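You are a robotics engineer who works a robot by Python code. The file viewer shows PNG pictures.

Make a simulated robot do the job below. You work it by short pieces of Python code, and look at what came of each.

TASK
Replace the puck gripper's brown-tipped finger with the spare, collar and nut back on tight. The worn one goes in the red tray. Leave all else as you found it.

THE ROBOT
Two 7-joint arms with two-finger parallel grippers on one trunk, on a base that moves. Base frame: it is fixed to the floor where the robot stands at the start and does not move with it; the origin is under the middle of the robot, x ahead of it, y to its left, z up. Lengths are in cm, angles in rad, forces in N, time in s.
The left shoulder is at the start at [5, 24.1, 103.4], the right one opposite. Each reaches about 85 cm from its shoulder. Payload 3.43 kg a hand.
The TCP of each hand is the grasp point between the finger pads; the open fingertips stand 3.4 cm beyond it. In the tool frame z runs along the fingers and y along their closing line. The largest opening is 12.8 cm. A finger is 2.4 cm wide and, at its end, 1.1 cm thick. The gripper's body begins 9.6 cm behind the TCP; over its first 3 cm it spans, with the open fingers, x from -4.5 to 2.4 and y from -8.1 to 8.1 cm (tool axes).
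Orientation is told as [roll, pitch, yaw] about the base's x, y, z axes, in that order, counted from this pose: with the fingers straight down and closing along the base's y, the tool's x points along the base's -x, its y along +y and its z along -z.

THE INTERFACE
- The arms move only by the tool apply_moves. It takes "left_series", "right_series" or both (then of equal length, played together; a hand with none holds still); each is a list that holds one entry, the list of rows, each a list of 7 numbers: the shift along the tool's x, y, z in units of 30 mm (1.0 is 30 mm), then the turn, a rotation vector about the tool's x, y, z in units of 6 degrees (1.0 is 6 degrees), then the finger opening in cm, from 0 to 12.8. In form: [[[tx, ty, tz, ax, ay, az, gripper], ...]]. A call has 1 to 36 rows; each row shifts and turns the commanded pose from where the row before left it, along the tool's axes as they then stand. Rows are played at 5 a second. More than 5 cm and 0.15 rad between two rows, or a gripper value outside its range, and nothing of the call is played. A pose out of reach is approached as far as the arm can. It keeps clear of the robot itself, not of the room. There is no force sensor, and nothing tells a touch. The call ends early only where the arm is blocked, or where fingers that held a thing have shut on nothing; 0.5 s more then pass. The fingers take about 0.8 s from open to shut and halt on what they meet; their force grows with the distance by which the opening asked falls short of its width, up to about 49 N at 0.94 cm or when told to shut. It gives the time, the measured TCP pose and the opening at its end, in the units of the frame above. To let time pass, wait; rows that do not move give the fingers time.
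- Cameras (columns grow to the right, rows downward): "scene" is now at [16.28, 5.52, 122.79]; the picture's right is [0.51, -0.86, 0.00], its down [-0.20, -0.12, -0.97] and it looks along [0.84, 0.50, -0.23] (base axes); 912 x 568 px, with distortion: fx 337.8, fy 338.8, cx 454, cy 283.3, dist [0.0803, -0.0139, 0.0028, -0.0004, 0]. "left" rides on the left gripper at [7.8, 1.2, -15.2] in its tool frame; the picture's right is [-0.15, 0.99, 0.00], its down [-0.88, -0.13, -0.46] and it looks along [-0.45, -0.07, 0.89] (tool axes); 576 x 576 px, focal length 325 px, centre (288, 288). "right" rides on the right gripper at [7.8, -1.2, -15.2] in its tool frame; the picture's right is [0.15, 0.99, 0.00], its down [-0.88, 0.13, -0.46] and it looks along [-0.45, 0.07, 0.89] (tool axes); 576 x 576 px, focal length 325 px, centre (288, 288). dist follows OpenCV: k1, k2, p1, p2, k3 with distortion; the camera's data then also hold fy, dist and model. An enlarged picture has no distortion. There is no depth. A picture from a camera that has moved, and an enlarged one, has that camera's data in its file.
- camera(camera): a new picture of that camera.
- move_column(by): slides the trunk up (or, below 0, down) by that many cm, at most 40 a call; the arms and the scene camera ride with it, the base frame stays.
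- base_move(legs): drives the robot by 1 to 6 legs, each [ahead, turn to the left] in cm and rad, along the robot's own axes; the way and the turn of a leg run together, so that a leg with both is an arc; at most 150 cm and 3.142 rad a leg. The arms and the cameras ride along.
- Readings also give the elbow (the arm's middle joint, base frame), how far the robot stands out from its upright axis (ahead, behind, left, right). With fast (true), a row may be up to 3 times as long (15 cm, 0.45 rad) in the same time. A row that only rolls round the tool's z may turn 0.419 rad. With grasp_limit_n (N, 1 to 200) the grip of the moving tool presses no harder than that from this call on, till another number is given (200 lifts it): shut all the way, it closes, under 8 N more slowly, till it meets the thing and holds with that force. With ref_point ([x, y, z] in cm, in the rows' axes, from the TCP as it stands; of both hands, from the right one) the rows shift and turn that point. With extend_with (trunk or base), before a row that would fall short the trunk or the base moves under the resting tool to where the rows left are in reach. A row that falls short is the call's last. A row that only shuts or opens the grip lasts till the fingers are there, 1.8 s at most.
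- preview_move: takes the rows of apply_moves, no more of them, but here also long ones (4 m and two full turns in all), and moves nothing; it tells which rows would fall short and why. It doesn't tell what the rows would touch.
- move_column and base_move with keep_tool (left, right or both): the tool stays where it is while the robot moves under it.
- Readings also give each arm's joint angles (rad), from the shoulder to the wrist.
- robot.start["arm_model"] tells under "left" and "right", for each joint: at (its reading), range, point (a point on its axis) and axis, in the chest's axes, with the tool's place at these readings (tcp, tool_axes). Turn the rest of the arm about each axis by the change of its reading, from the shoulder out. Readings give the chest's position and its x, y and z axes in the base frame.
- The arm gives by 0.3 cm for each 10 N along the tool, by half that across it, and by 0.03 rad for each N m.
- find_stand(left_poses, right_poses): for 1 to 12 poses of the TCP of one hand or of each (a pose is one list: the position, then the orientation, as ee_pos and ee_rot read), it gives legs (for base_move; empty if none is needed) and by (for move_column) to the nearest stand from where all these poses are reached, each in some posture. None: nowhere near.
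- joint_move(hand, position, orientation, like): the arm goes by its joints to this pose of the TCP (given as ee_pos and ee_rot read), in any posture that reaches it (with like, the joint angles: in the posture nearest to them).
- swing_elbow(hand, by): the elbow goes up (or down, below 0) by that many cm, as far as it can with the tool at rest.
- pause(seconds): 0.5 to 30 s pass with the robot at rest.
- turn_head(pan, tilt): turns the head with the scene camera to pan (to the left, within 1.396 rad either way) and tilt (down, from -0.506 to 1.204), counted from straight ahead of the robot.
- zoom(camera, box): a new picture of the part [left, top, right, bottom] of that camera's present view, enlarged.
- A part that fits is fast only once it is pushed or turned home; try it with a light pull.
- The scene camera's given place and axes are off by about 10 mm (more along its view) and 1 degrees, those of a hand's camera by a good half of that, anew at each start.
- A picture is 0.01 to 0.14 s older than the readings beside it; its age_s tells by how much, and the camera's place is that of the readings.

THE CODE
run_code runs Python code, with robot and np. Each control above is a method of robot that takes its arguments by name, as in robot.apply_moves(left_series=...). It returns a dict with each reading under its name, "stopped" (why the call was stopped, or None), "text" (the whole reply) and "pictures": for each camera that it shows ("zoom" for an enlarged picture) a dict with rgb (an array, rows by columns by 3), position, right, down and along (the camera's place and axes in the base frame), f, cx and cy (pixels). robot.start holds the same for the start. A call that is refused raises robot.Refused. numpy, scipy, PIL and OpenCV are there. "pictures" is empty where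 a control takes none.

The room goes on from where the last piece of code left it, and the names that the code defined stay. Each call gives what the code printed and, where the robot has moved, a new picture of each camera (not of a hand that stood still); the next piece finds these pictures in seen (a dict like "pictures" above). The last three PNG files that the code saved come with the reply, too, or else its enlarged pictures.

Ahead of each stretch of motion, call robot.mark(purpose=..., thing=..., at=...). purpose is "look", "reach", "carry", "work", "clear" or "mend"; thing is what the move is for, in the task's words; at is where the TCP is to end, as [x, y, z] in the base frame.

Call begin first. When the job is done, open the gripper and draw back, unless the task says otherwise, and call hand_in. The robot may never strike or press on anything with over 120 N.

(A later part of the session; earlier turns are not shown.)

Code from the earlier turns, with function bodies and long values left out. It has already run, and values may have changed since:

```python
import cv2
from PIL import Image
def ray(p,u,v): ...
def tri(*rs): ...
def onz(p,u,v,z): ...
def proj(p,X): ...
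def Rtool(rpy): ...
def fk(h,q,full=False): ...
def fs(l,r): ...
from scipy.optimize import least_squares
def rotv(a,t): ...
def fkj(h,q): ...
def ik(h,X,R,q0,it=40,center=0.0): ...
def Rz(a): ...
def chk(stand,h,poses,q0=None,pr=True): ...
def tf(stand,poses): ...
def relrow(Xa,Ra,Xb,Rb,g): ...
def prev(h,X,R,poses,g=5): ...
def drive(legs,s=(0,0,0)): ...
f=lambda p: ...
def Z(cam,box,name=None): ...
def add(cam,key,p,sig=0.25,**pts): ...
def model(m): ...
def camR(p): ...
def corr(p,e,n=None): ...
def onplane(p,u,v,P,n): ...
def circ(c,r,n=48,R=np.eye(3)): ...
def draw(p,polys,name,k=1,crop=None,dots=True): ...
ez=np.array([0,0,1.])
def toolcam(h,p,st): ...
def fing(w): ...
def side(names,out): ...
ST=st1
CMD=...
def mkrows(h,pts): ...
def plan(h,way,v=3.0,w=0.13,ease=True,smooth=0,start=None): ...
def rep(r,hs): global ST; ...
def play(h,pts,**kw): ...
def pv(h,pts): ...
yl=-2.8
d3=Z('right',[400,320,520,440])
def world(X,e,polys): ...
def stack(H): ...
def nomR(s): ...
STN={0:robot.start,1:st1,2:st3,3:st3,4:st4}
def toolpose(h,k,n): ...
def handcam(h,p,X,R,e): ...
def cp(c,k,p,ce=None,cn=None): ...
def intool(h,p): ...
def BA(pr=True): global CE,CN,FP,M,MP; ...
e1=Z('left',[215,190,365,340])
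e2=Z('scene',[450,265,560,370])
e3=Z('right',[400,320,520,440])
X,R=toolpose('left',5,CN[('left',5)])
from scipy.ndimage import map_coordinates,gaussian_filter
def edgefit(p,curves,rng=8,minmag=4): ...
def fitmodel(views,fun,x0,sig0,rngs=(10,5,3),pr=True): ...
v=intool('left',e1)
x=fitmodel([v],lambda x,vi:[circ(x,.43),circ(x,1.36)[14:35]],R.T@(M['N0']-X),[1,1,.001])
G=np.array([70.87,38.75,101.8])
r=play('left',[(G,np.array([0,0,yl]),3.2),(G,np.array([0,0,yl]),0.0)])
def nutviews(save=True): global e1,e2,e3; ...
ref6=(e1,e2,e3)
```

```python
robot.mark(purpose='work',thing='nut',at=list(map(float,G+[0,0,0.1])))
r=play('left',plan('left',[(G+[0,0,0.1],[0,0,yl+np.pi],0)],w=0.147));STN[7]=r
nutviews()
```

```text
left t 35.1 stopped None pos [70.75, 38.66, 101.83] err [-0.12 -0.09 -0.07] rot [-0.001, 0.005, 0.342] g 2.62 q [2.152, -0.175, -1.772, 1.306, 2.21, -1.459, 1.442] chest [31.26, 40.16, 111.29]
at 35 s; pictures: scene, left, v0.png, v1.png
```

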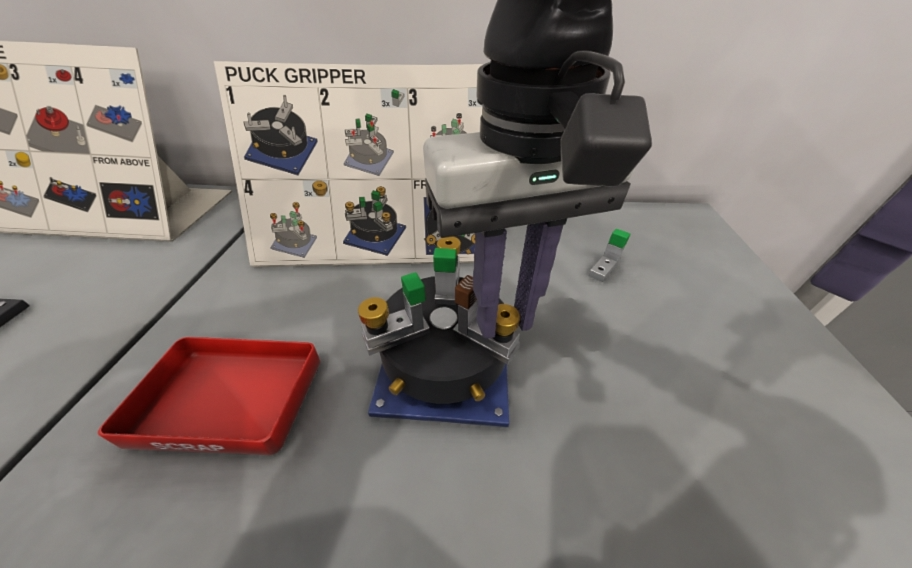

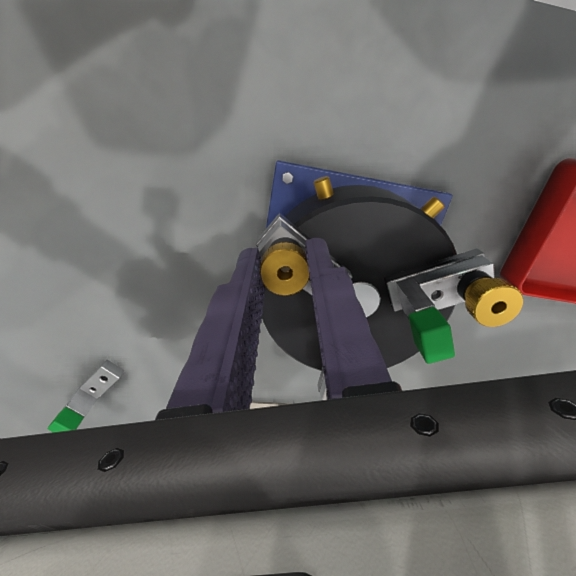

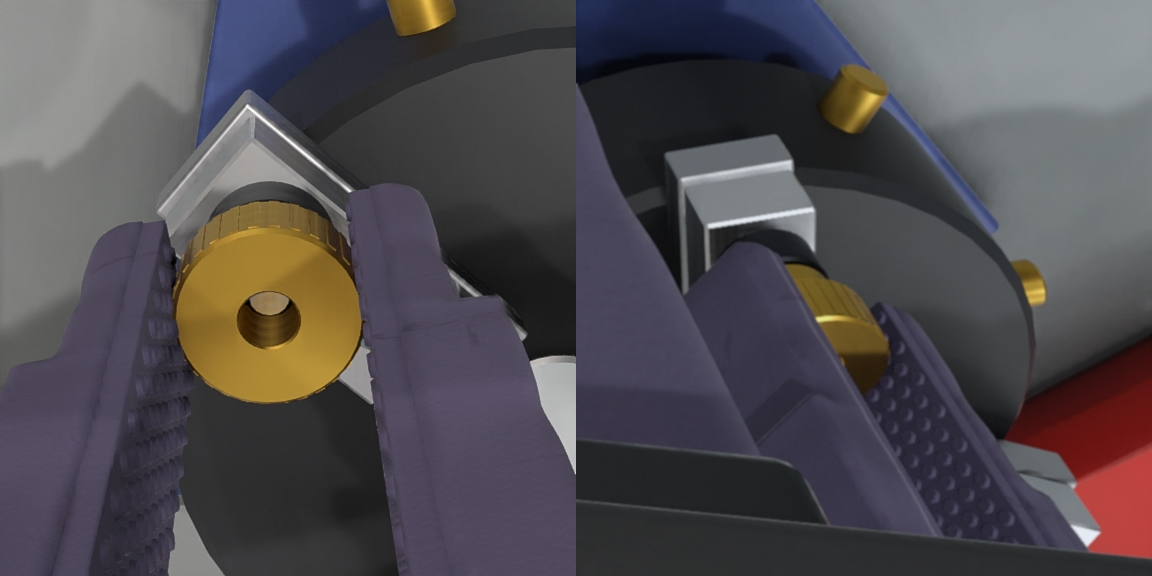

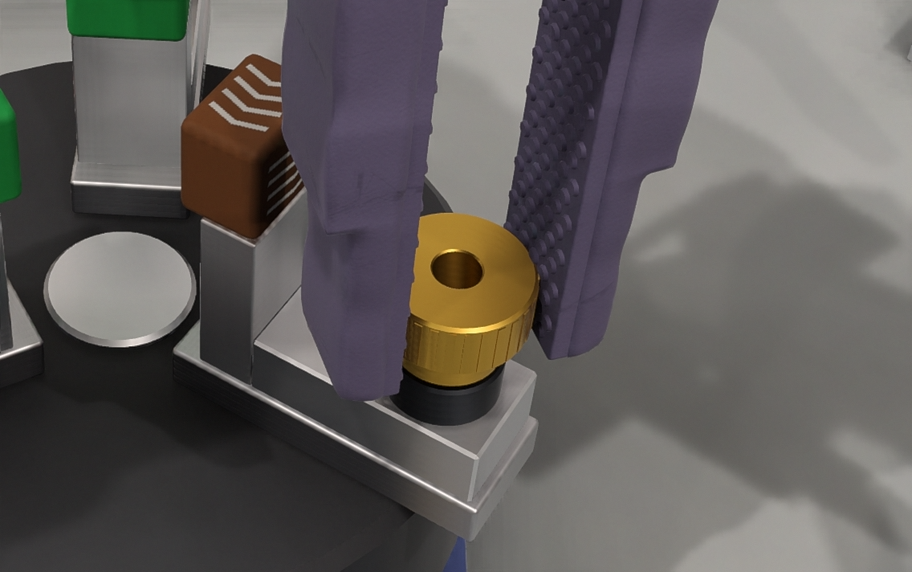

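```python
def shift(a,b,box,m=40):
    A=a['rgb'].astype(np.float32);B=b['rgb'].astype(np.float32);l,t,rr,bb=box
    l0,t0=max(l-m,0),max(t-m,0)
    Rm=cv2.matchTemplate(B[t0:bb+m,l0:rr+m],A[t:bb,l:rr],cv2.TM_CCOEFF_NORMED);_,mx,_,(i,j)=cv2.minMaxLoc(Rm)
    def sub(a,b,c): return 0.5*(a-c)/(a-2*b+c)
    di=sub(*Rm[j,i-1:i+2]) if 0<i<Rm.shape[1]-1 else 0;dj=sub(*Rm[j-1:j+2,i]) if 0<j<Rm.shape[0]-1 else 0
    return np.array([i+di+l0-l,j+dj+t0-t]),round(mx,2)
SREF=cp('scene',5,ref6[1])
def scenepose(p):
    """pose of a scene picture, registered to the reference by the centre disc (needs e2 fresh)"""
    d,_=shift(ref6[1],e2,(40,225,170,350));q=dict(p)
    z=(M['C']-SREF['position'])@SREF['along']
    q.update(position=SREF['position']-(d[0]*SREF['right']+d[1]*SREF['down'])*z/SREF['f'],right=SREF['right'],down=SREF['down'],along=SREF['along']);return q
print(shift(ref6[1],e2,(40,225,170,350)),shift(ref6[1],e2,(425,240,500,300)),proj(SREF,M['N0']+ez)-proj(SREF,M['N0']))
def rise():
    a,_=shift(ref6[1],e2,(40,225,170,350));b,c=shift(ref6[1],e2,(427,245,490,297),m=70);return ((b-a)[1]/(proj(SREF,M['N0']+ez)-proj(SREF,M['N0']))[1]).round(3),(b-a),c
print(rise())
def crop(p,b,k=3): return cv2.resize(p['rgb'][b[1]:b[3],b[0]:b[2]],None,fx=k,fy=k,interpolation=cv2.INTER_CUBIC)
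Image.fromarray(np.hstack([crop(ref6[1],(370,200,560,440)),crop(e2,(370,200,560,440))])).save('v0.png')
Image.fromarray(np.hstack([crop(ref6[0],(165,170,375,410)),crop(e1,(165,170,375,410))])).save('v1.png')
g1=Z('left',[40,350,130,440]);g2=Z('left',[400,230,530,360]);Image.fromarray(np.hstack([g1['rgb'],g2['rgb']])).save('v2.png')
```

```text
(array([0.398, 0.955], dtype=float32), 1.0) (array([ 0.052, -1.344], dtype=float32), 0.98) [  5.874 -39.299]
(np.float64(0.059), array([-0.346, -2.301], dtype=float32), 0.98)
at 35 s; pictures: v0.png, v1.png, v2.png
```

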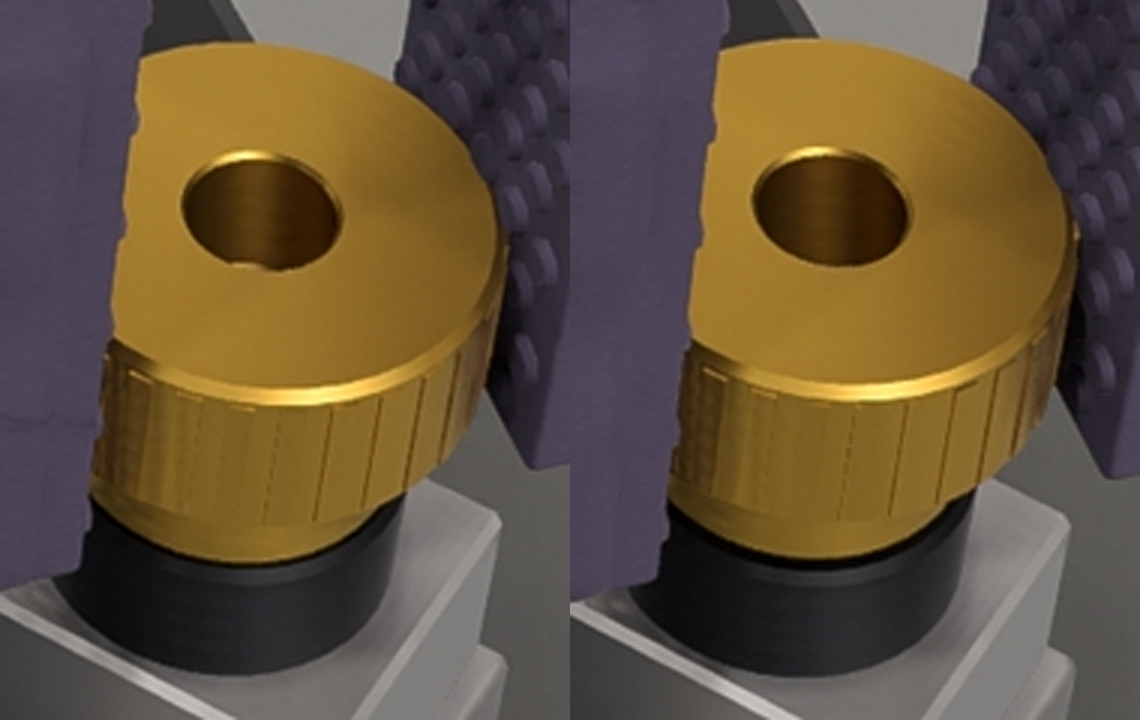

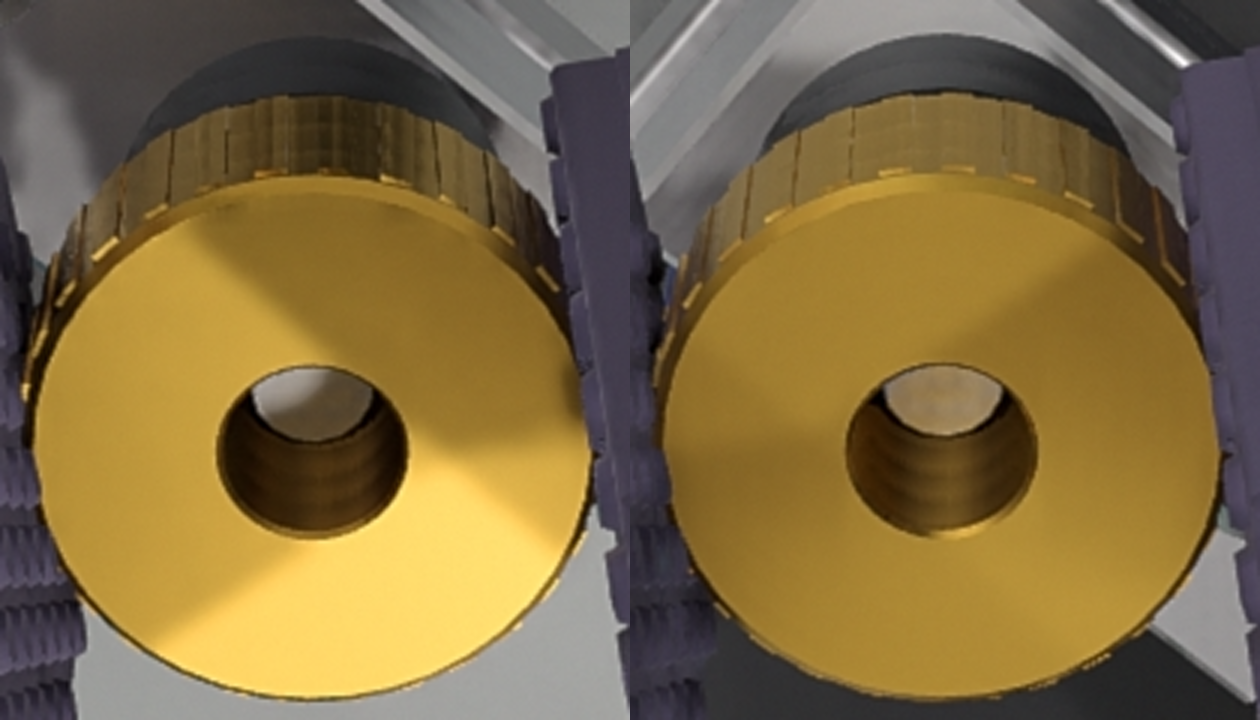

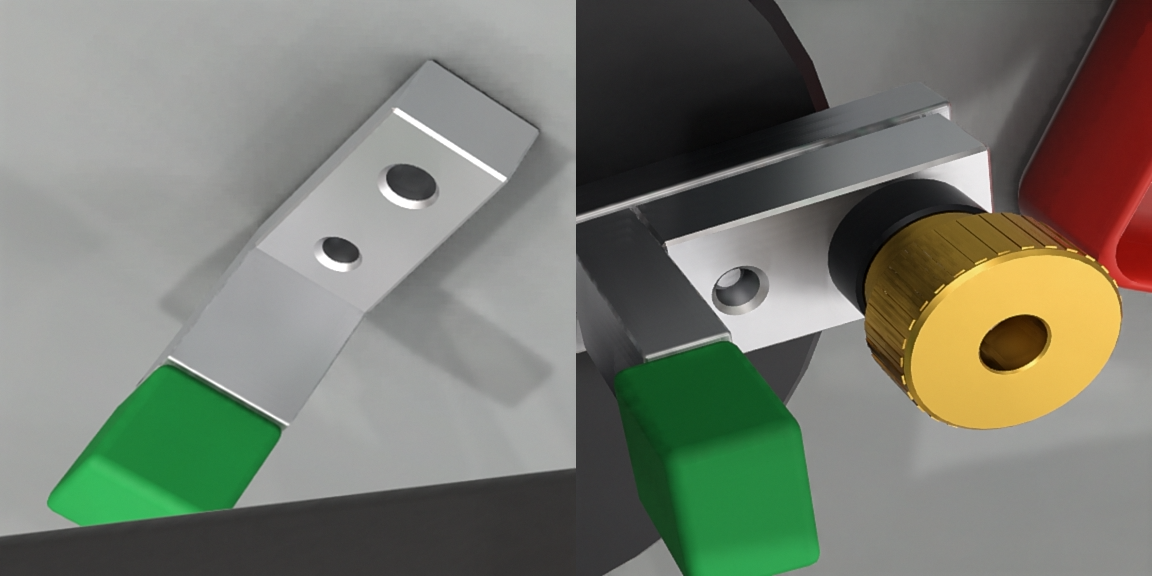

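```python
add('left',7,g1,SH=(409,186),SD=(338,253.5));add('left',7,g2,N1=(1015-576,344),D1=(740-576,290))
PITCH=0.125
def roll(X0,X1,y0,y1,g):
    """slow first and last row carry the lift, pure rolls between"""
    s=np.sign(y1-y0);n=int(np.ceil((abs(y1-y0)-0.28)/0.41));ys=np.linspace(y0+s*.14,y1-s*.14,n+1)
    return [(np.array(X0),np.array([0,0,y]),g) for y in ys]+[(np.array(X1),np.array([0,0,y1]),g)]
YA,YB=-4.0,1.7
turned=np.pi
z=lambda t,extra=0: G+ez*(t/(2*np.pi)*PITCH+extra)
y0=CMD['left'][1][2];turned+=YB-y0
pts=roll(z(turned,.08),z(turned,.18),y0,YB,0.0)
if pv('left',pts+roll(z(turned),z(turned),YB,YA,3.3)):
    robot.mark(purpose='work',thing='nut',at=list(map(float,pts[-1][0])))
    r=play('left',pts);nutviews();print(turned/(2*np.pi)*PITCH,rise())
```

```text
21 every row is in reach
left t 36.4 stopped None pos [70.89, 38.81, 101.82] err [ 0.02  0.06 -0.25] rot [0.004, 0.0, 1.702] g 2.61 q [2.288, -0.218, -1.936, 1.3, 2.414, -1.356, 2.7] chest [31.37, 40.06, 111.39]
0.08952465548919113 (np.float64(-0.591), array([ 3.592, 23.211], dtype=float32), 0.6)
at 36 s; pictures: scene, left, v0.png, v1.png
```

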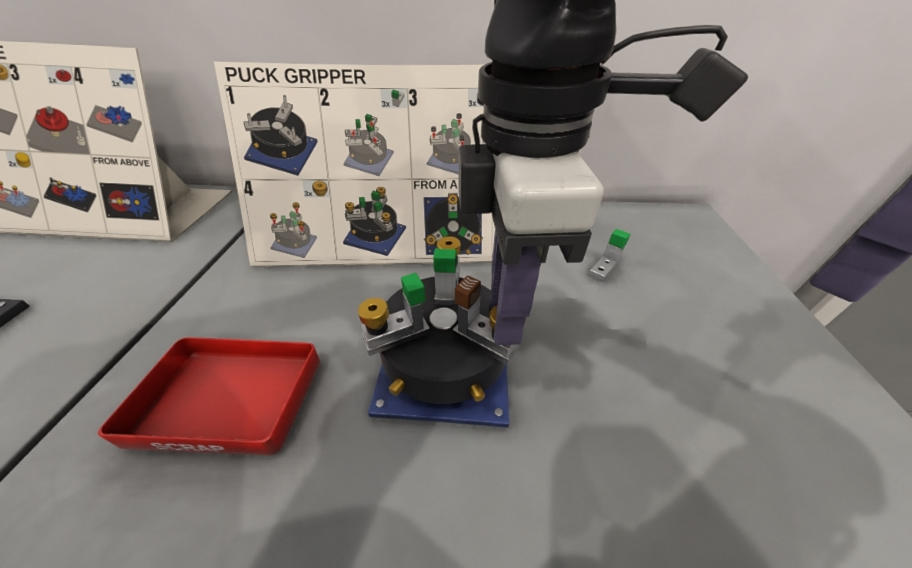

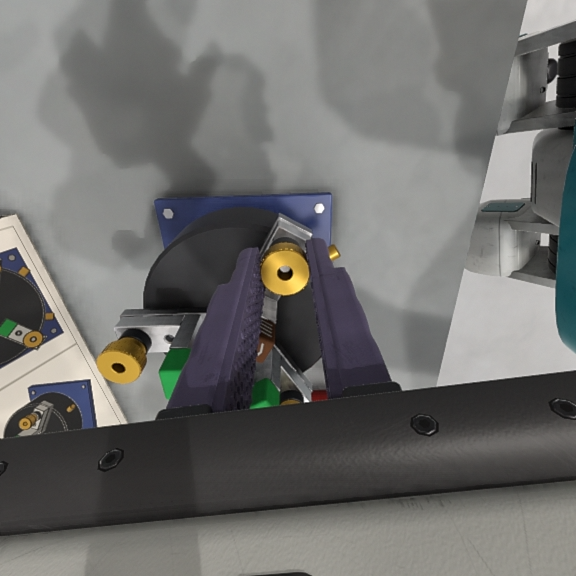

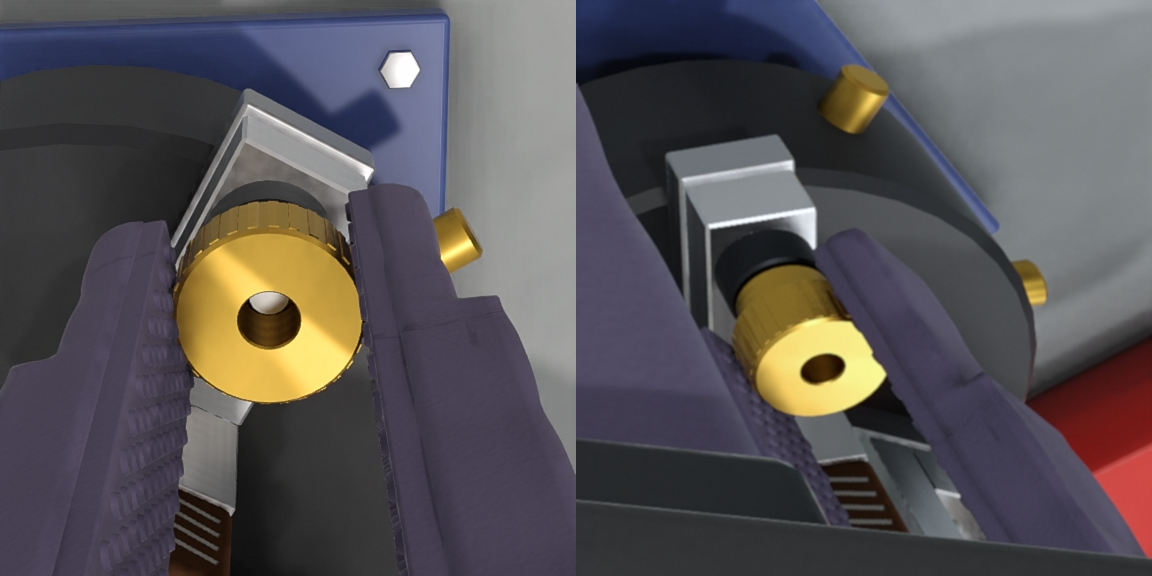

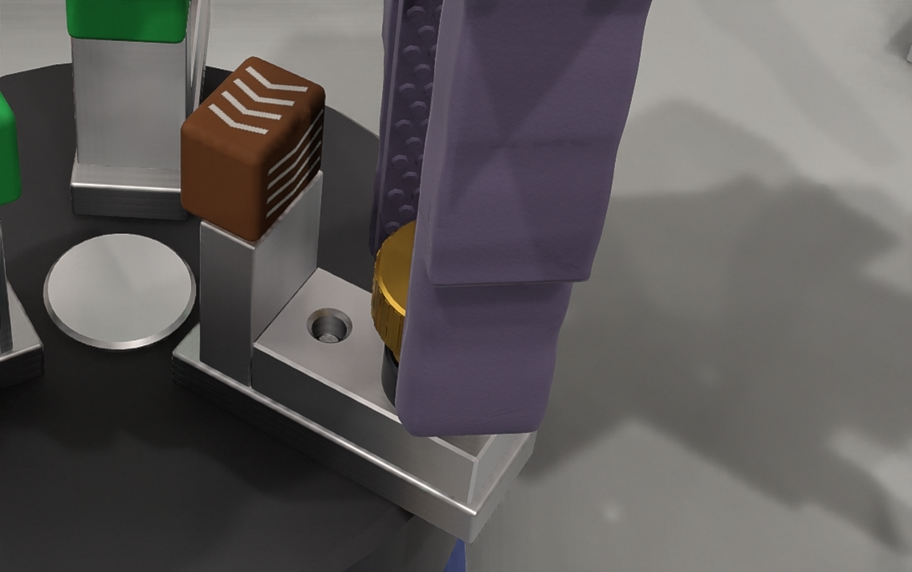

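```python
RREF=cp('right',5,d3);dpx=proj(RREF,M['N0']+ez*.5)-proj(RREF,M['N0'])
def rise2():
    a,_=shift(d3,e3,(80,125,240,200));b,c=shift(d3,e3,(215,343,275,388),m=70);return round(float((b-a)@dpx/(dpx@dpx)*.5),3),(b-a),c
def nut_in_tool(zz=1.89):
    d,c=shift(ref6[0],e1,(230,285,308,356),m=50);return onz(intool('left',e1),269+d[0],320.5+d[1],zz),c
print(rise2(),nut_in_tool())
robot.mark(purpose='work',thing='nut',at=list(map(float,z(turned))))
c=CMD['left'];pts=[(c[0],c[1],3.3)]+roll(z(turned),z(turned),YB,YA,3.3)
r=play('left',pts);nutviews();print(rise2(),nut_in_tool())
```

```text
(0.092, array([1.776, 3.491], dtype=float32), 0.99) (array([-0.05 , -0.004,  1.89 ]), 0.93)
left t 40.6 stopped None pos [71.0, 38.77, 101.88] err [ 0.13  0.02 -0.01] rot [-0.004, 0.0, 2.279] g 3.32 q [1.81, -0.176, -1.375, 1.309, 1.759, -1.778, -2.763] chest [31.4, 40.06, 111.38]
(0.099, array([0.357, 4.688], dtype=float32), 0.69) (array([-0.076,  0.008,  1.89 ]), 0.83)
at 41 s; pictures: scene, left, v0.png, v1.png
```

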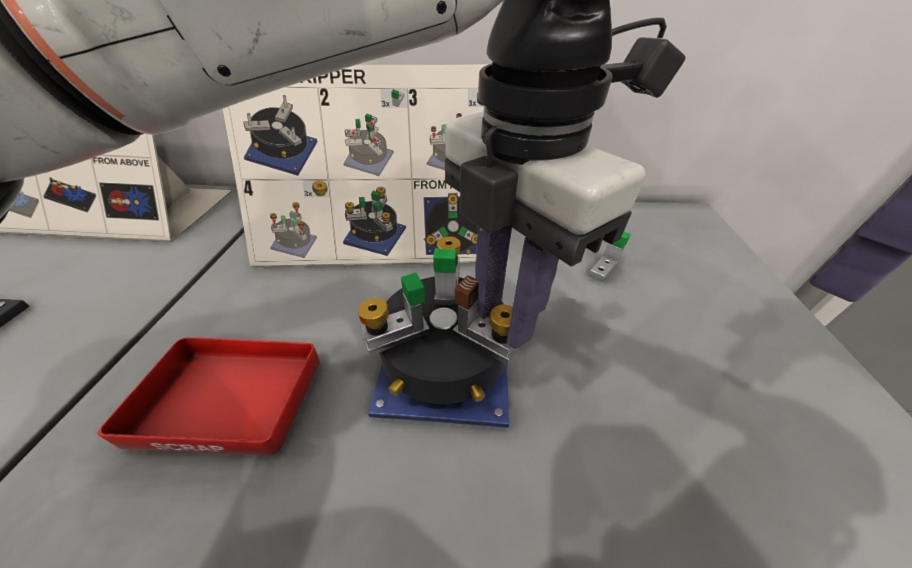

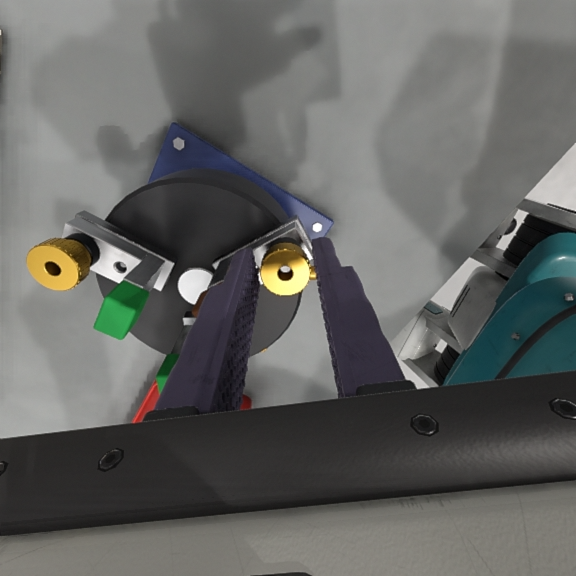

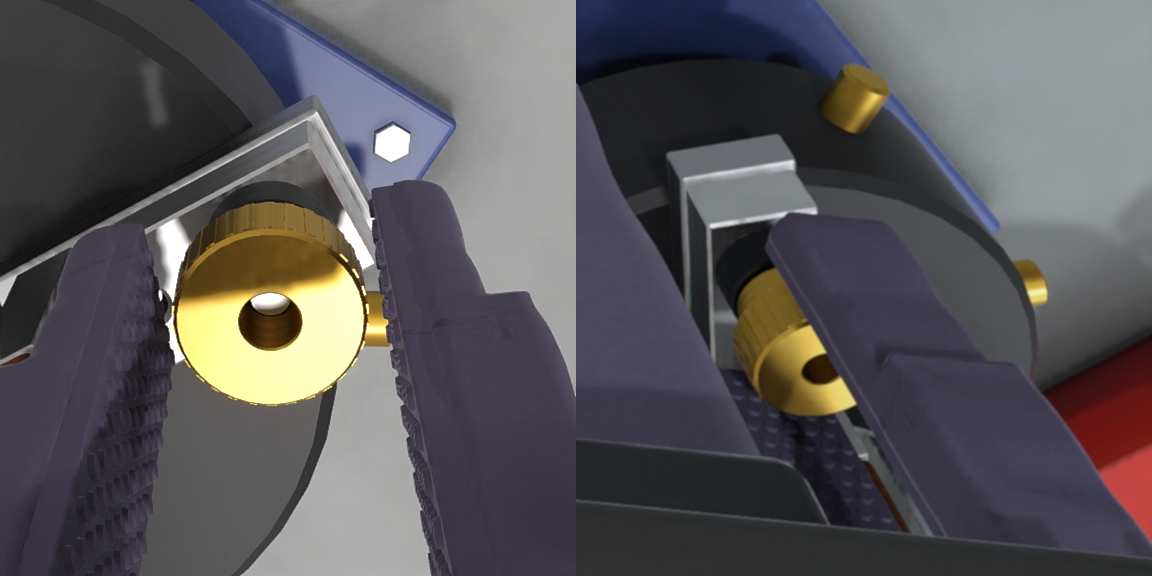

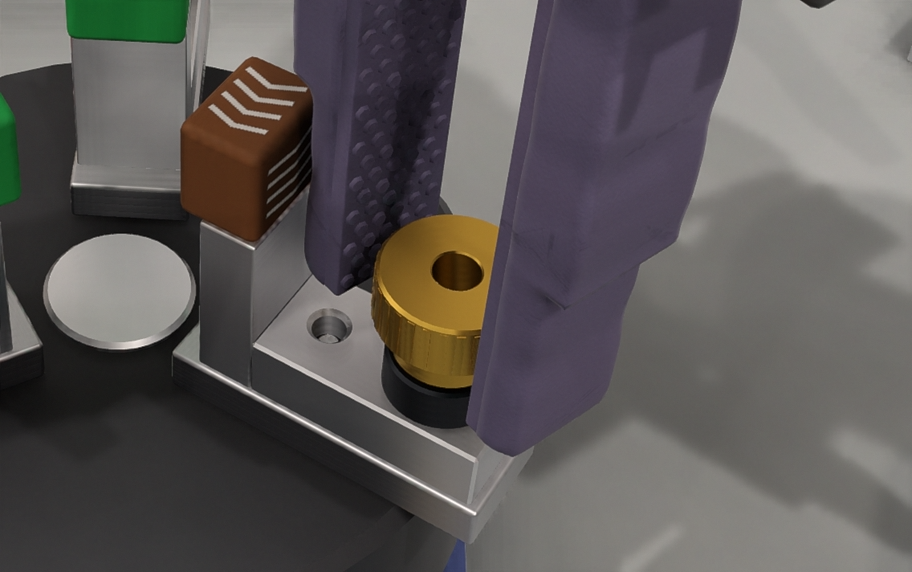

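```python
def unstroke():
    global turned
    c=CMD['left'];y0=c[1][2];turned+=YB-y0
    pts=[(c[0],c[1],0.0)]+roll(z(turned,.05),z(turned,.2),y0,YB,0.0)
    robot.mark(purpose='work',thing='nut',at=list(map(float,pts[-1][0])))
    r=play('left',pts);nutviews();rs=rise2();ex=turned/(2*np.pi)*PITCH;print('turns',turned/2/np.pi,'expected',ex,rs,nut_in_tool());return r,rs,ex
def back():
    c=CMD['left'];robot.mark(purpose='work',thing='nut',at=list(map(float,z(turned))))
    return play('left',[(c[0],c[1],3.3)]+roll(z(turned),z(turned),c[1][2],YA,3.3))
_=unstroke()
```

```text
left t 44.8 stopped None pos [70.86, 38.78, 101.88] err [-0.01   0.03  -0.323] rot [0.003, -0.002, 1.7] g 2.68 q [2.278, -0.213, -1.922, 1.302, 2.395, -1.365, 2.71] chest [31.42, 40.06, 111.43]
turns 1.6233804195373325 expected 0.20292255244216656 (0.215, array([4.591, 7.949], dtype=float32), 0.99) (array([-0.069, -0.01 ,  1.89 ]), 0.95)
at 45 s; pictures: scene, left, v0.png, v1.png
```

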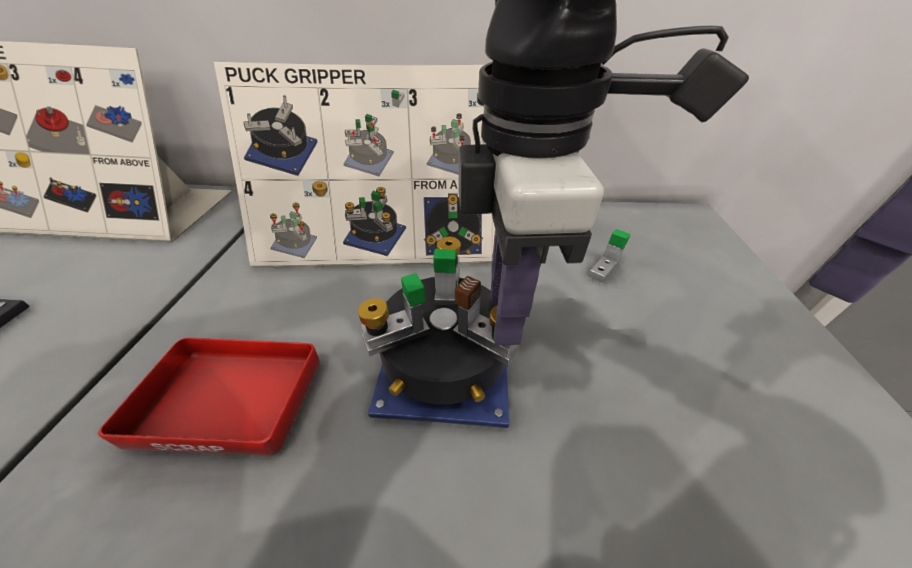

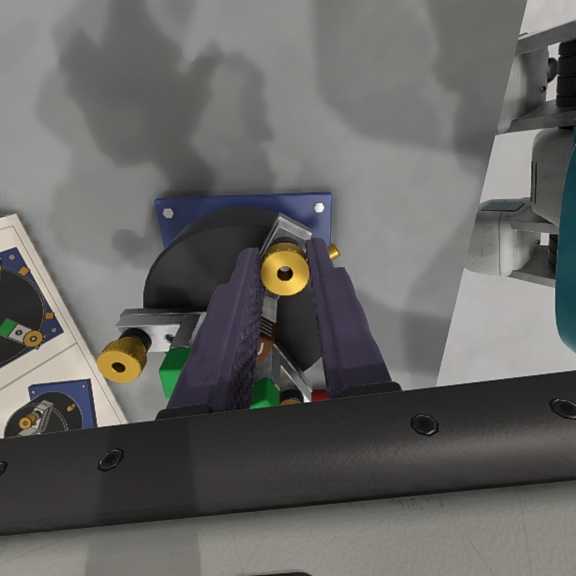

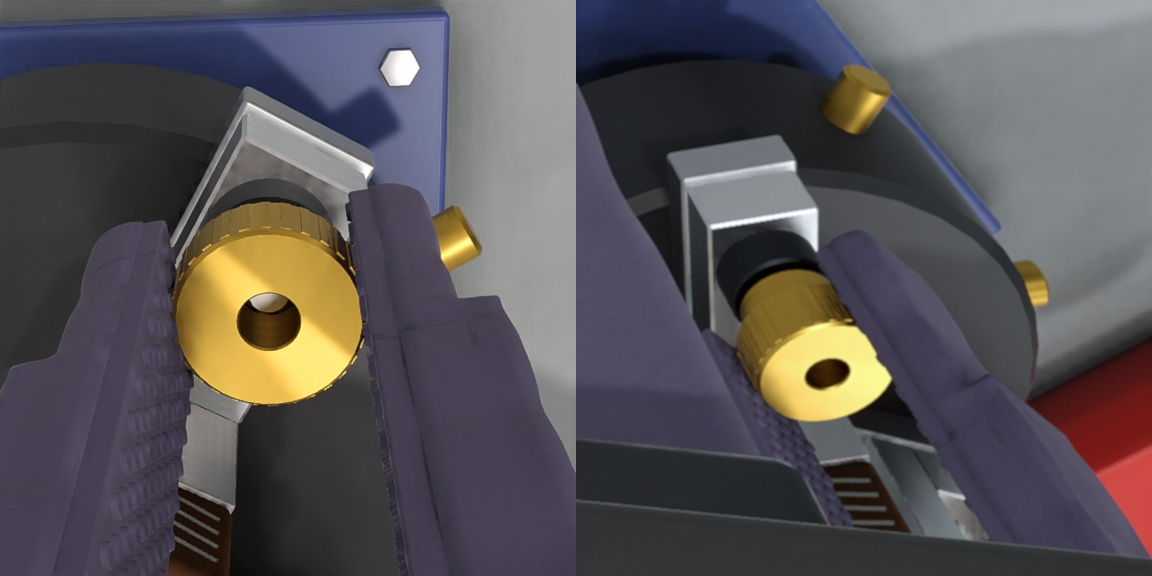

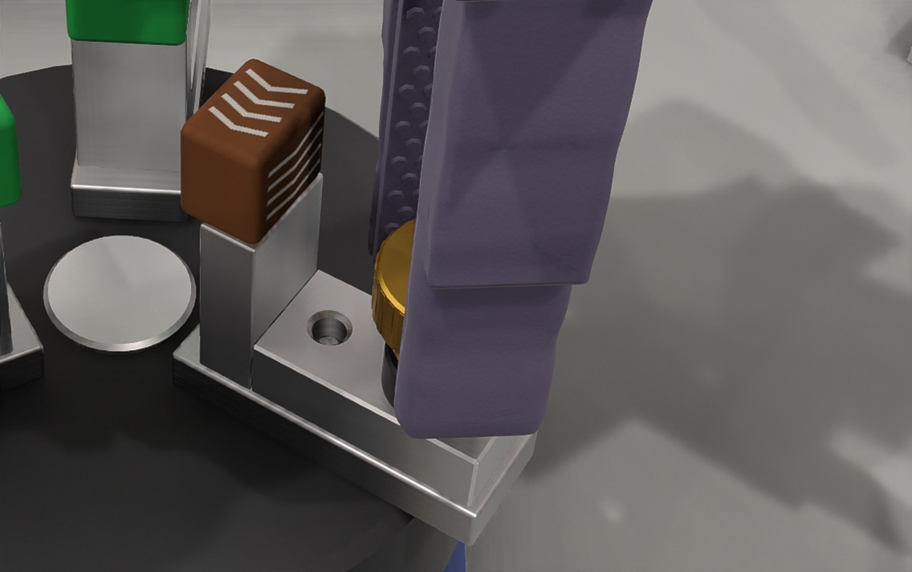

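```python
last=0.215-0.203
for k in range(3):
    r=back()
    if r['stopped']:break
    r,rs,ex=unstroke()
    if r['stopped'] or rs[2]<0.9 or abs(rs[0]-ex-last)>0.04: break
    last=rs[0]-ex
```

```text
left t 48.8 stopped None pos [70.88, 38.83, 101.86] err [ 0.01   0.08  -0.143] rot [0.002, 0.001, 2.281] g 3.35 q [1.806, -0.176, -1.368, 1.307, 1.756, -1.784, -2.761] chest [31.4, 40.06, 111.41]
left t 53.1 stopped None pos [70.9, 38.84, 101.92] err [ 0.03   0.09  -0.396] rot [0.0, -0.002, 1.704] g 2.68 q [2.272, -0.208, -1.906, 1.304, 2.377, -1.375, 2.723] chest [31.29, 39.99, 111.29]
turns 2.530563595161136 expected 0.316320449395142 (0.326, array([ 7.123, 11.957], dtype=float32), 0.99) (array([-0.062, -0.013,  1.89 ]), 0.93)
left t 57.5 stopped None pos [70.93, 38.86, 101.93] err [ 0.06   0.11  -0.186] rot [0.002, 0.0, 2.284] g 3.26 q [1.805, -0.176, -1.365, 1.306, 1.756, -1.785, -2.758] chest [31.42, 40.0, 111.37]
left t 61.7 stopped None pos [70.74, 38.7, 102.02] err [-0.13 -0.05 -0.41] rot [-0.001, 0.002, 1.705] g 2.69 q [2.264, -0.201, -1.895, 1.309, 2.365, -1.375, 2.73] chest [31.44, 39.99, 111.35]
turns 3.437746770784939 expected 0.4297183463481174 (0.444, array([ 9.559, 16.39 ], dtype=float32), 0.99) (array([-0.063, -0.014,  1.89 ]), 0.89)
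left t 65.9 stopped None pos [70.75, 38.75, 102.0] err [-0.12  0.   -0.23] rot [0.002, -0.002, 2.278] g 3.29 q [1.799, -0.178, -1.356, 1.302, 1.749, -1.796, -2.765] chest [31.42, 40.0, 111.37]
left t 70.2 stopped None pos [70.82, 38.69, 102.38] err [-0.05  -0.06  -0.163] rot [-0.003, 0.004, 1.701] g 2.69 q [2.265, -0.199, -1.89, 1.306, 2.363, -1.382, 2.728] chest [31.45, 40.09, 111.29]
turns 4.344929946408742 expected 0.5431162433010928 (0.705, array([14.214, 26.546], dtype=float32), 0.99) (array([-0.032, -0.016,  1.89 ]), 0.88)
at 70 s; pictures: scene, left, v0.png, v1.png
```

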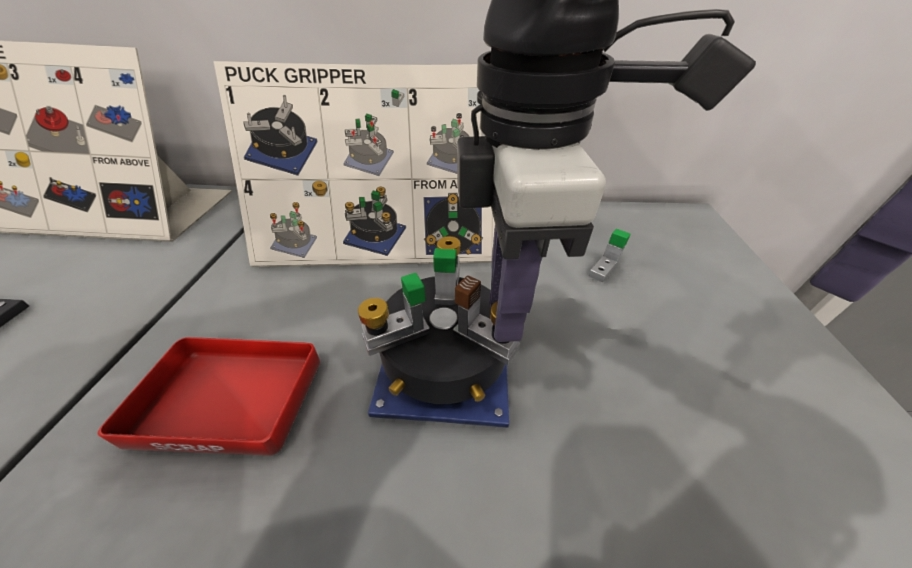

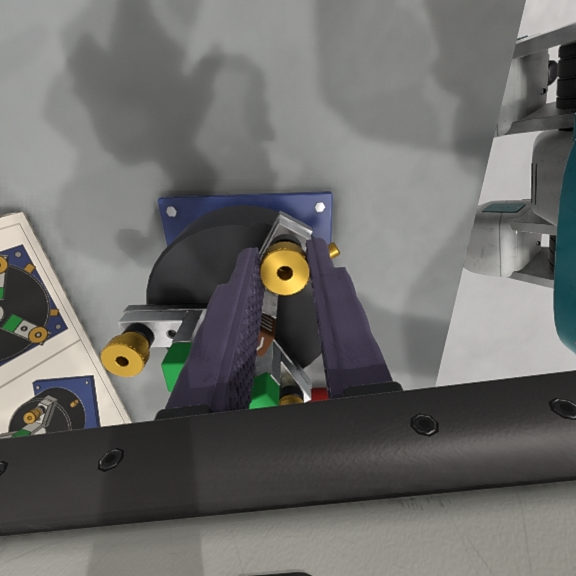

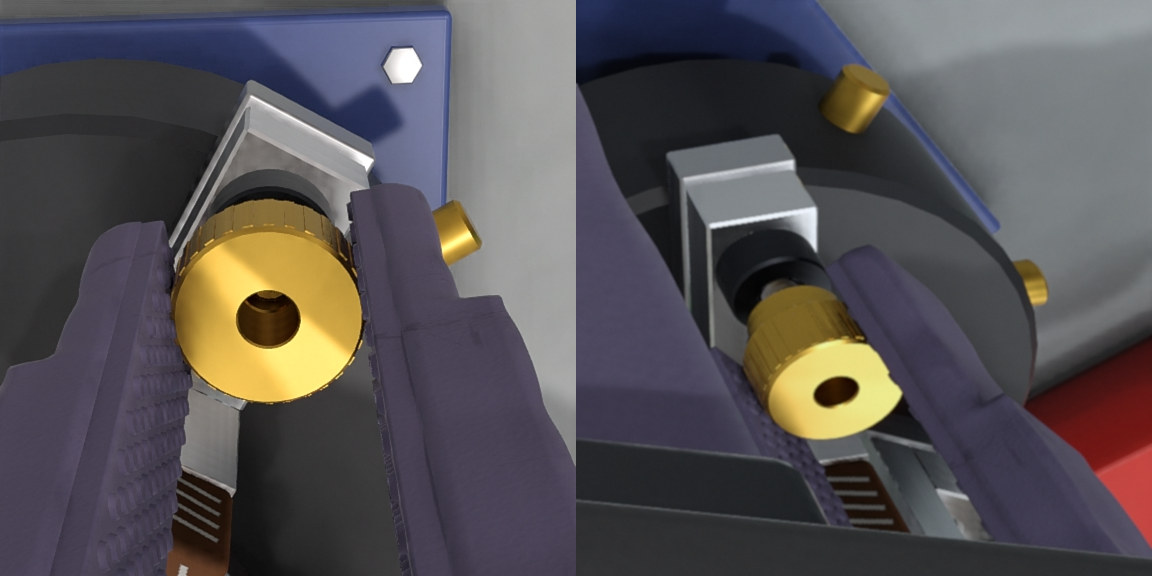

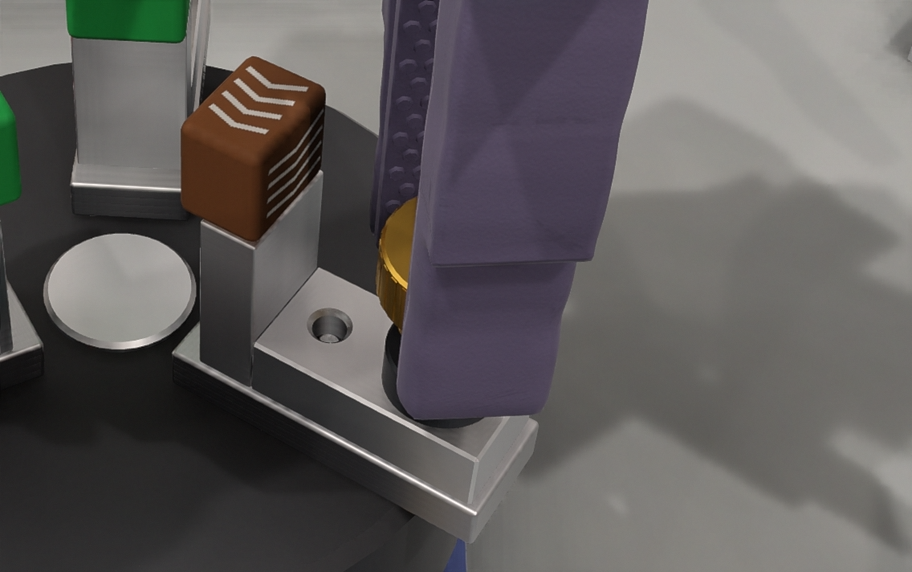

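```python
FREE=dict(cmd=CMD['left'][0].copy(),pics=(e1,e2,e3),st=ST)
c=CMD['left'];up=c[0]+[0,0,1.6]
robot.mark(purpose='carry',thing='nut',at=list(map(float,up)))
r=play('left',plan('left',[(up,c[1],0)],v=0.5));nutviews();print(rise2(),nut_in_tool())
ABOVE=dict(cmd=up,pics=(e1,e2,e3),st=ST)
```

```text
left t 71.6 stopped None pos [70.75, 38.61, 104.12] err [-0.12  -0.14  -0.023] rot [-0.003, 0.005, 1.699] g 2.65 q [2.281, -0.195, -1.868, 1.274, 2.372, -1.422, 2.716] chest [31.42, 40.09, 111.3]
(1.063, array([22.576, 39.387], dtype=float32), 0.99) (array([0.52 , 0.081, 1.89 ]), 0.84)
at 72 s; pictures: scene, left, v0.png, v1.png
```

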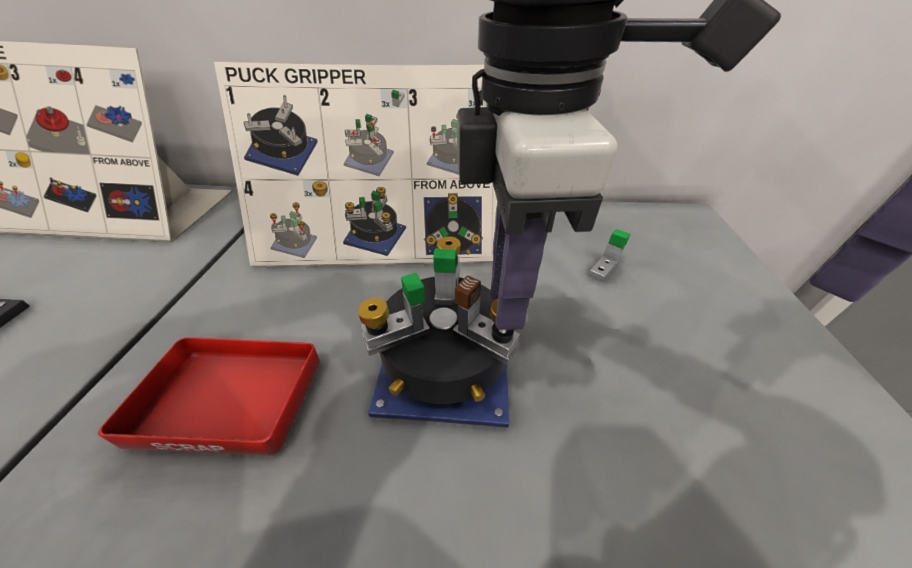

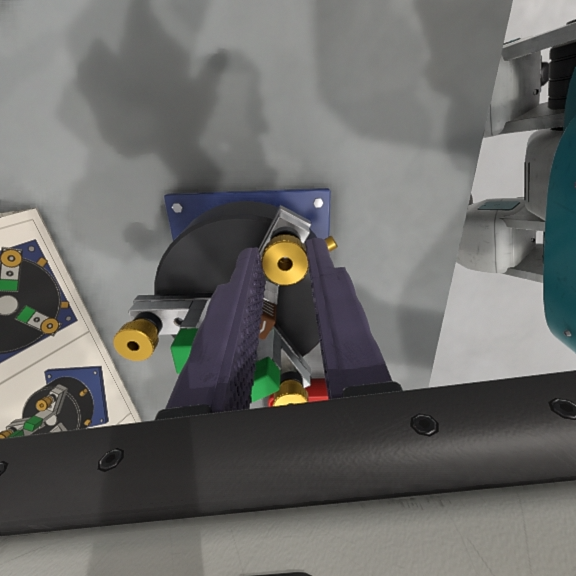

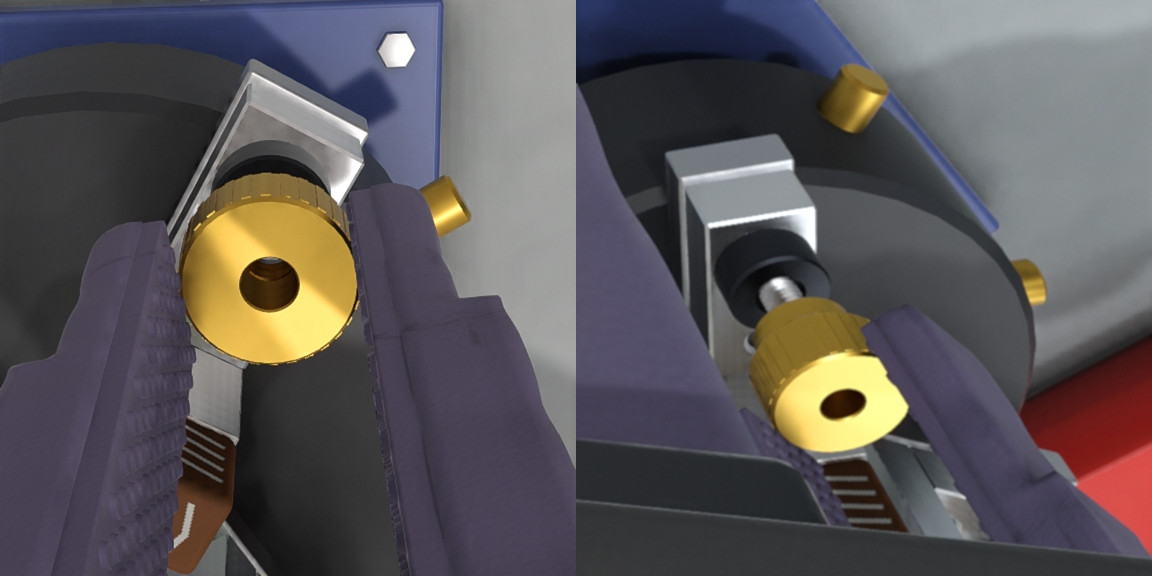

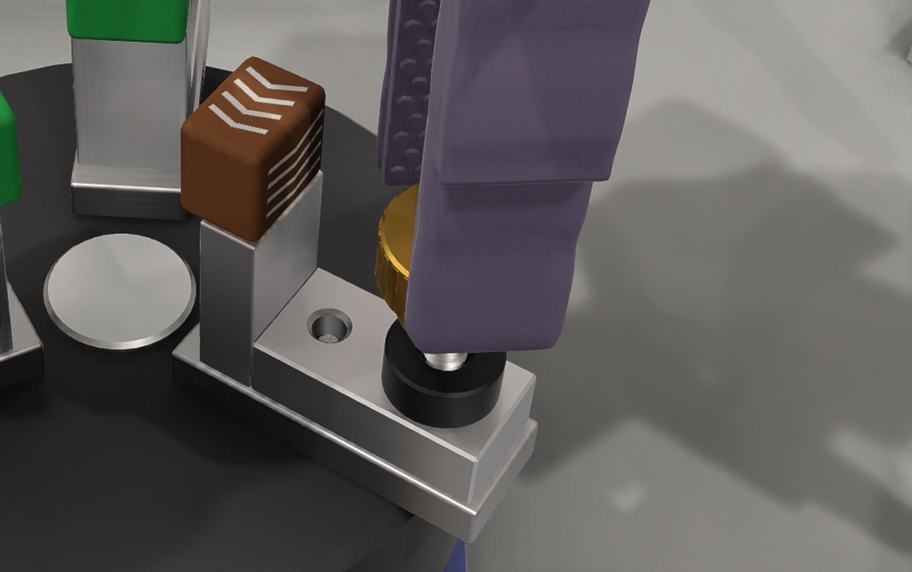

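```python
STN[8]=ST
h1=Z('left',[250,225,320,295]);h2=Z('right',[420,355,480,415]);h3=Z('scene',[480,290,535,350])
Image.fromarray(np.hstack([h1['rgb'],h2['rgb']])).save('v0.png');Image.fromarray(h3['rgb']).save('v1.png')
q=cp('left',8,e1);print(tri(ray(q,269.5,283.5),ray(RREF,843-576,403.5)))
v=intool('left',e1);o,d=ray(v,269.5,283.5);print(o+d*(-0.04-o[0])/d[0])
Image.fromarray(np.hstack([crop(FREE['pics'][2],(120,210,350,470),2),crop(e3,(120,210,350,470),2),crop(d3,(120,210,350,470),2)])).save('v2.png')
print(ST['text'])
```

```text
(array([ 70.741,  38.552, 101.105]), [0.01, 0.01])
[-0.04   0.003  3.215]
time_s: 71.6
left_ee_pos: [70.75, 38.61, 104.12]
left_ee_rot: [-0.003, 0.005, 1.699]
left_grip_width: 2.65
left_joint angles: [2.281, -0.195, -1.868, 1.274, 2.372, -1.422, 2.716]
left_elbow: [53.75, 63.39, 130.66]
right_ee_pos: [70.9, 15.06, 109.81]
right_ee_rot: [0.004, -0.003, 0.698]
right_grip_width: 3.61
right_joint angles: [2.536, 1.292, -1.866, 2.023, -1.033, 2.014, -2.738]
right_elbow: [57.35, -8.2, 119.21]
left joints allow a turn about the tool's z of: [5.934, -0.349]
trunk travel left (down, up): [-28.5, 11.7]
robot x, y, heading: [31.34, 39.77, 0.289]
stands out: [44.3, 28.0, 30.1, 59.9]
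chest position: [31.42, 40.09, 111.3]
chest axes: [[0.9596, 0.2813, 0.0002], [-0.2813, 0.9596, -0.0001], [-0.0003, 0.0, 1.0]]
head pan, tilt: [-0.199, 0.752]
at 72 s; pictures: v0.png, v1.png, v2.png
```

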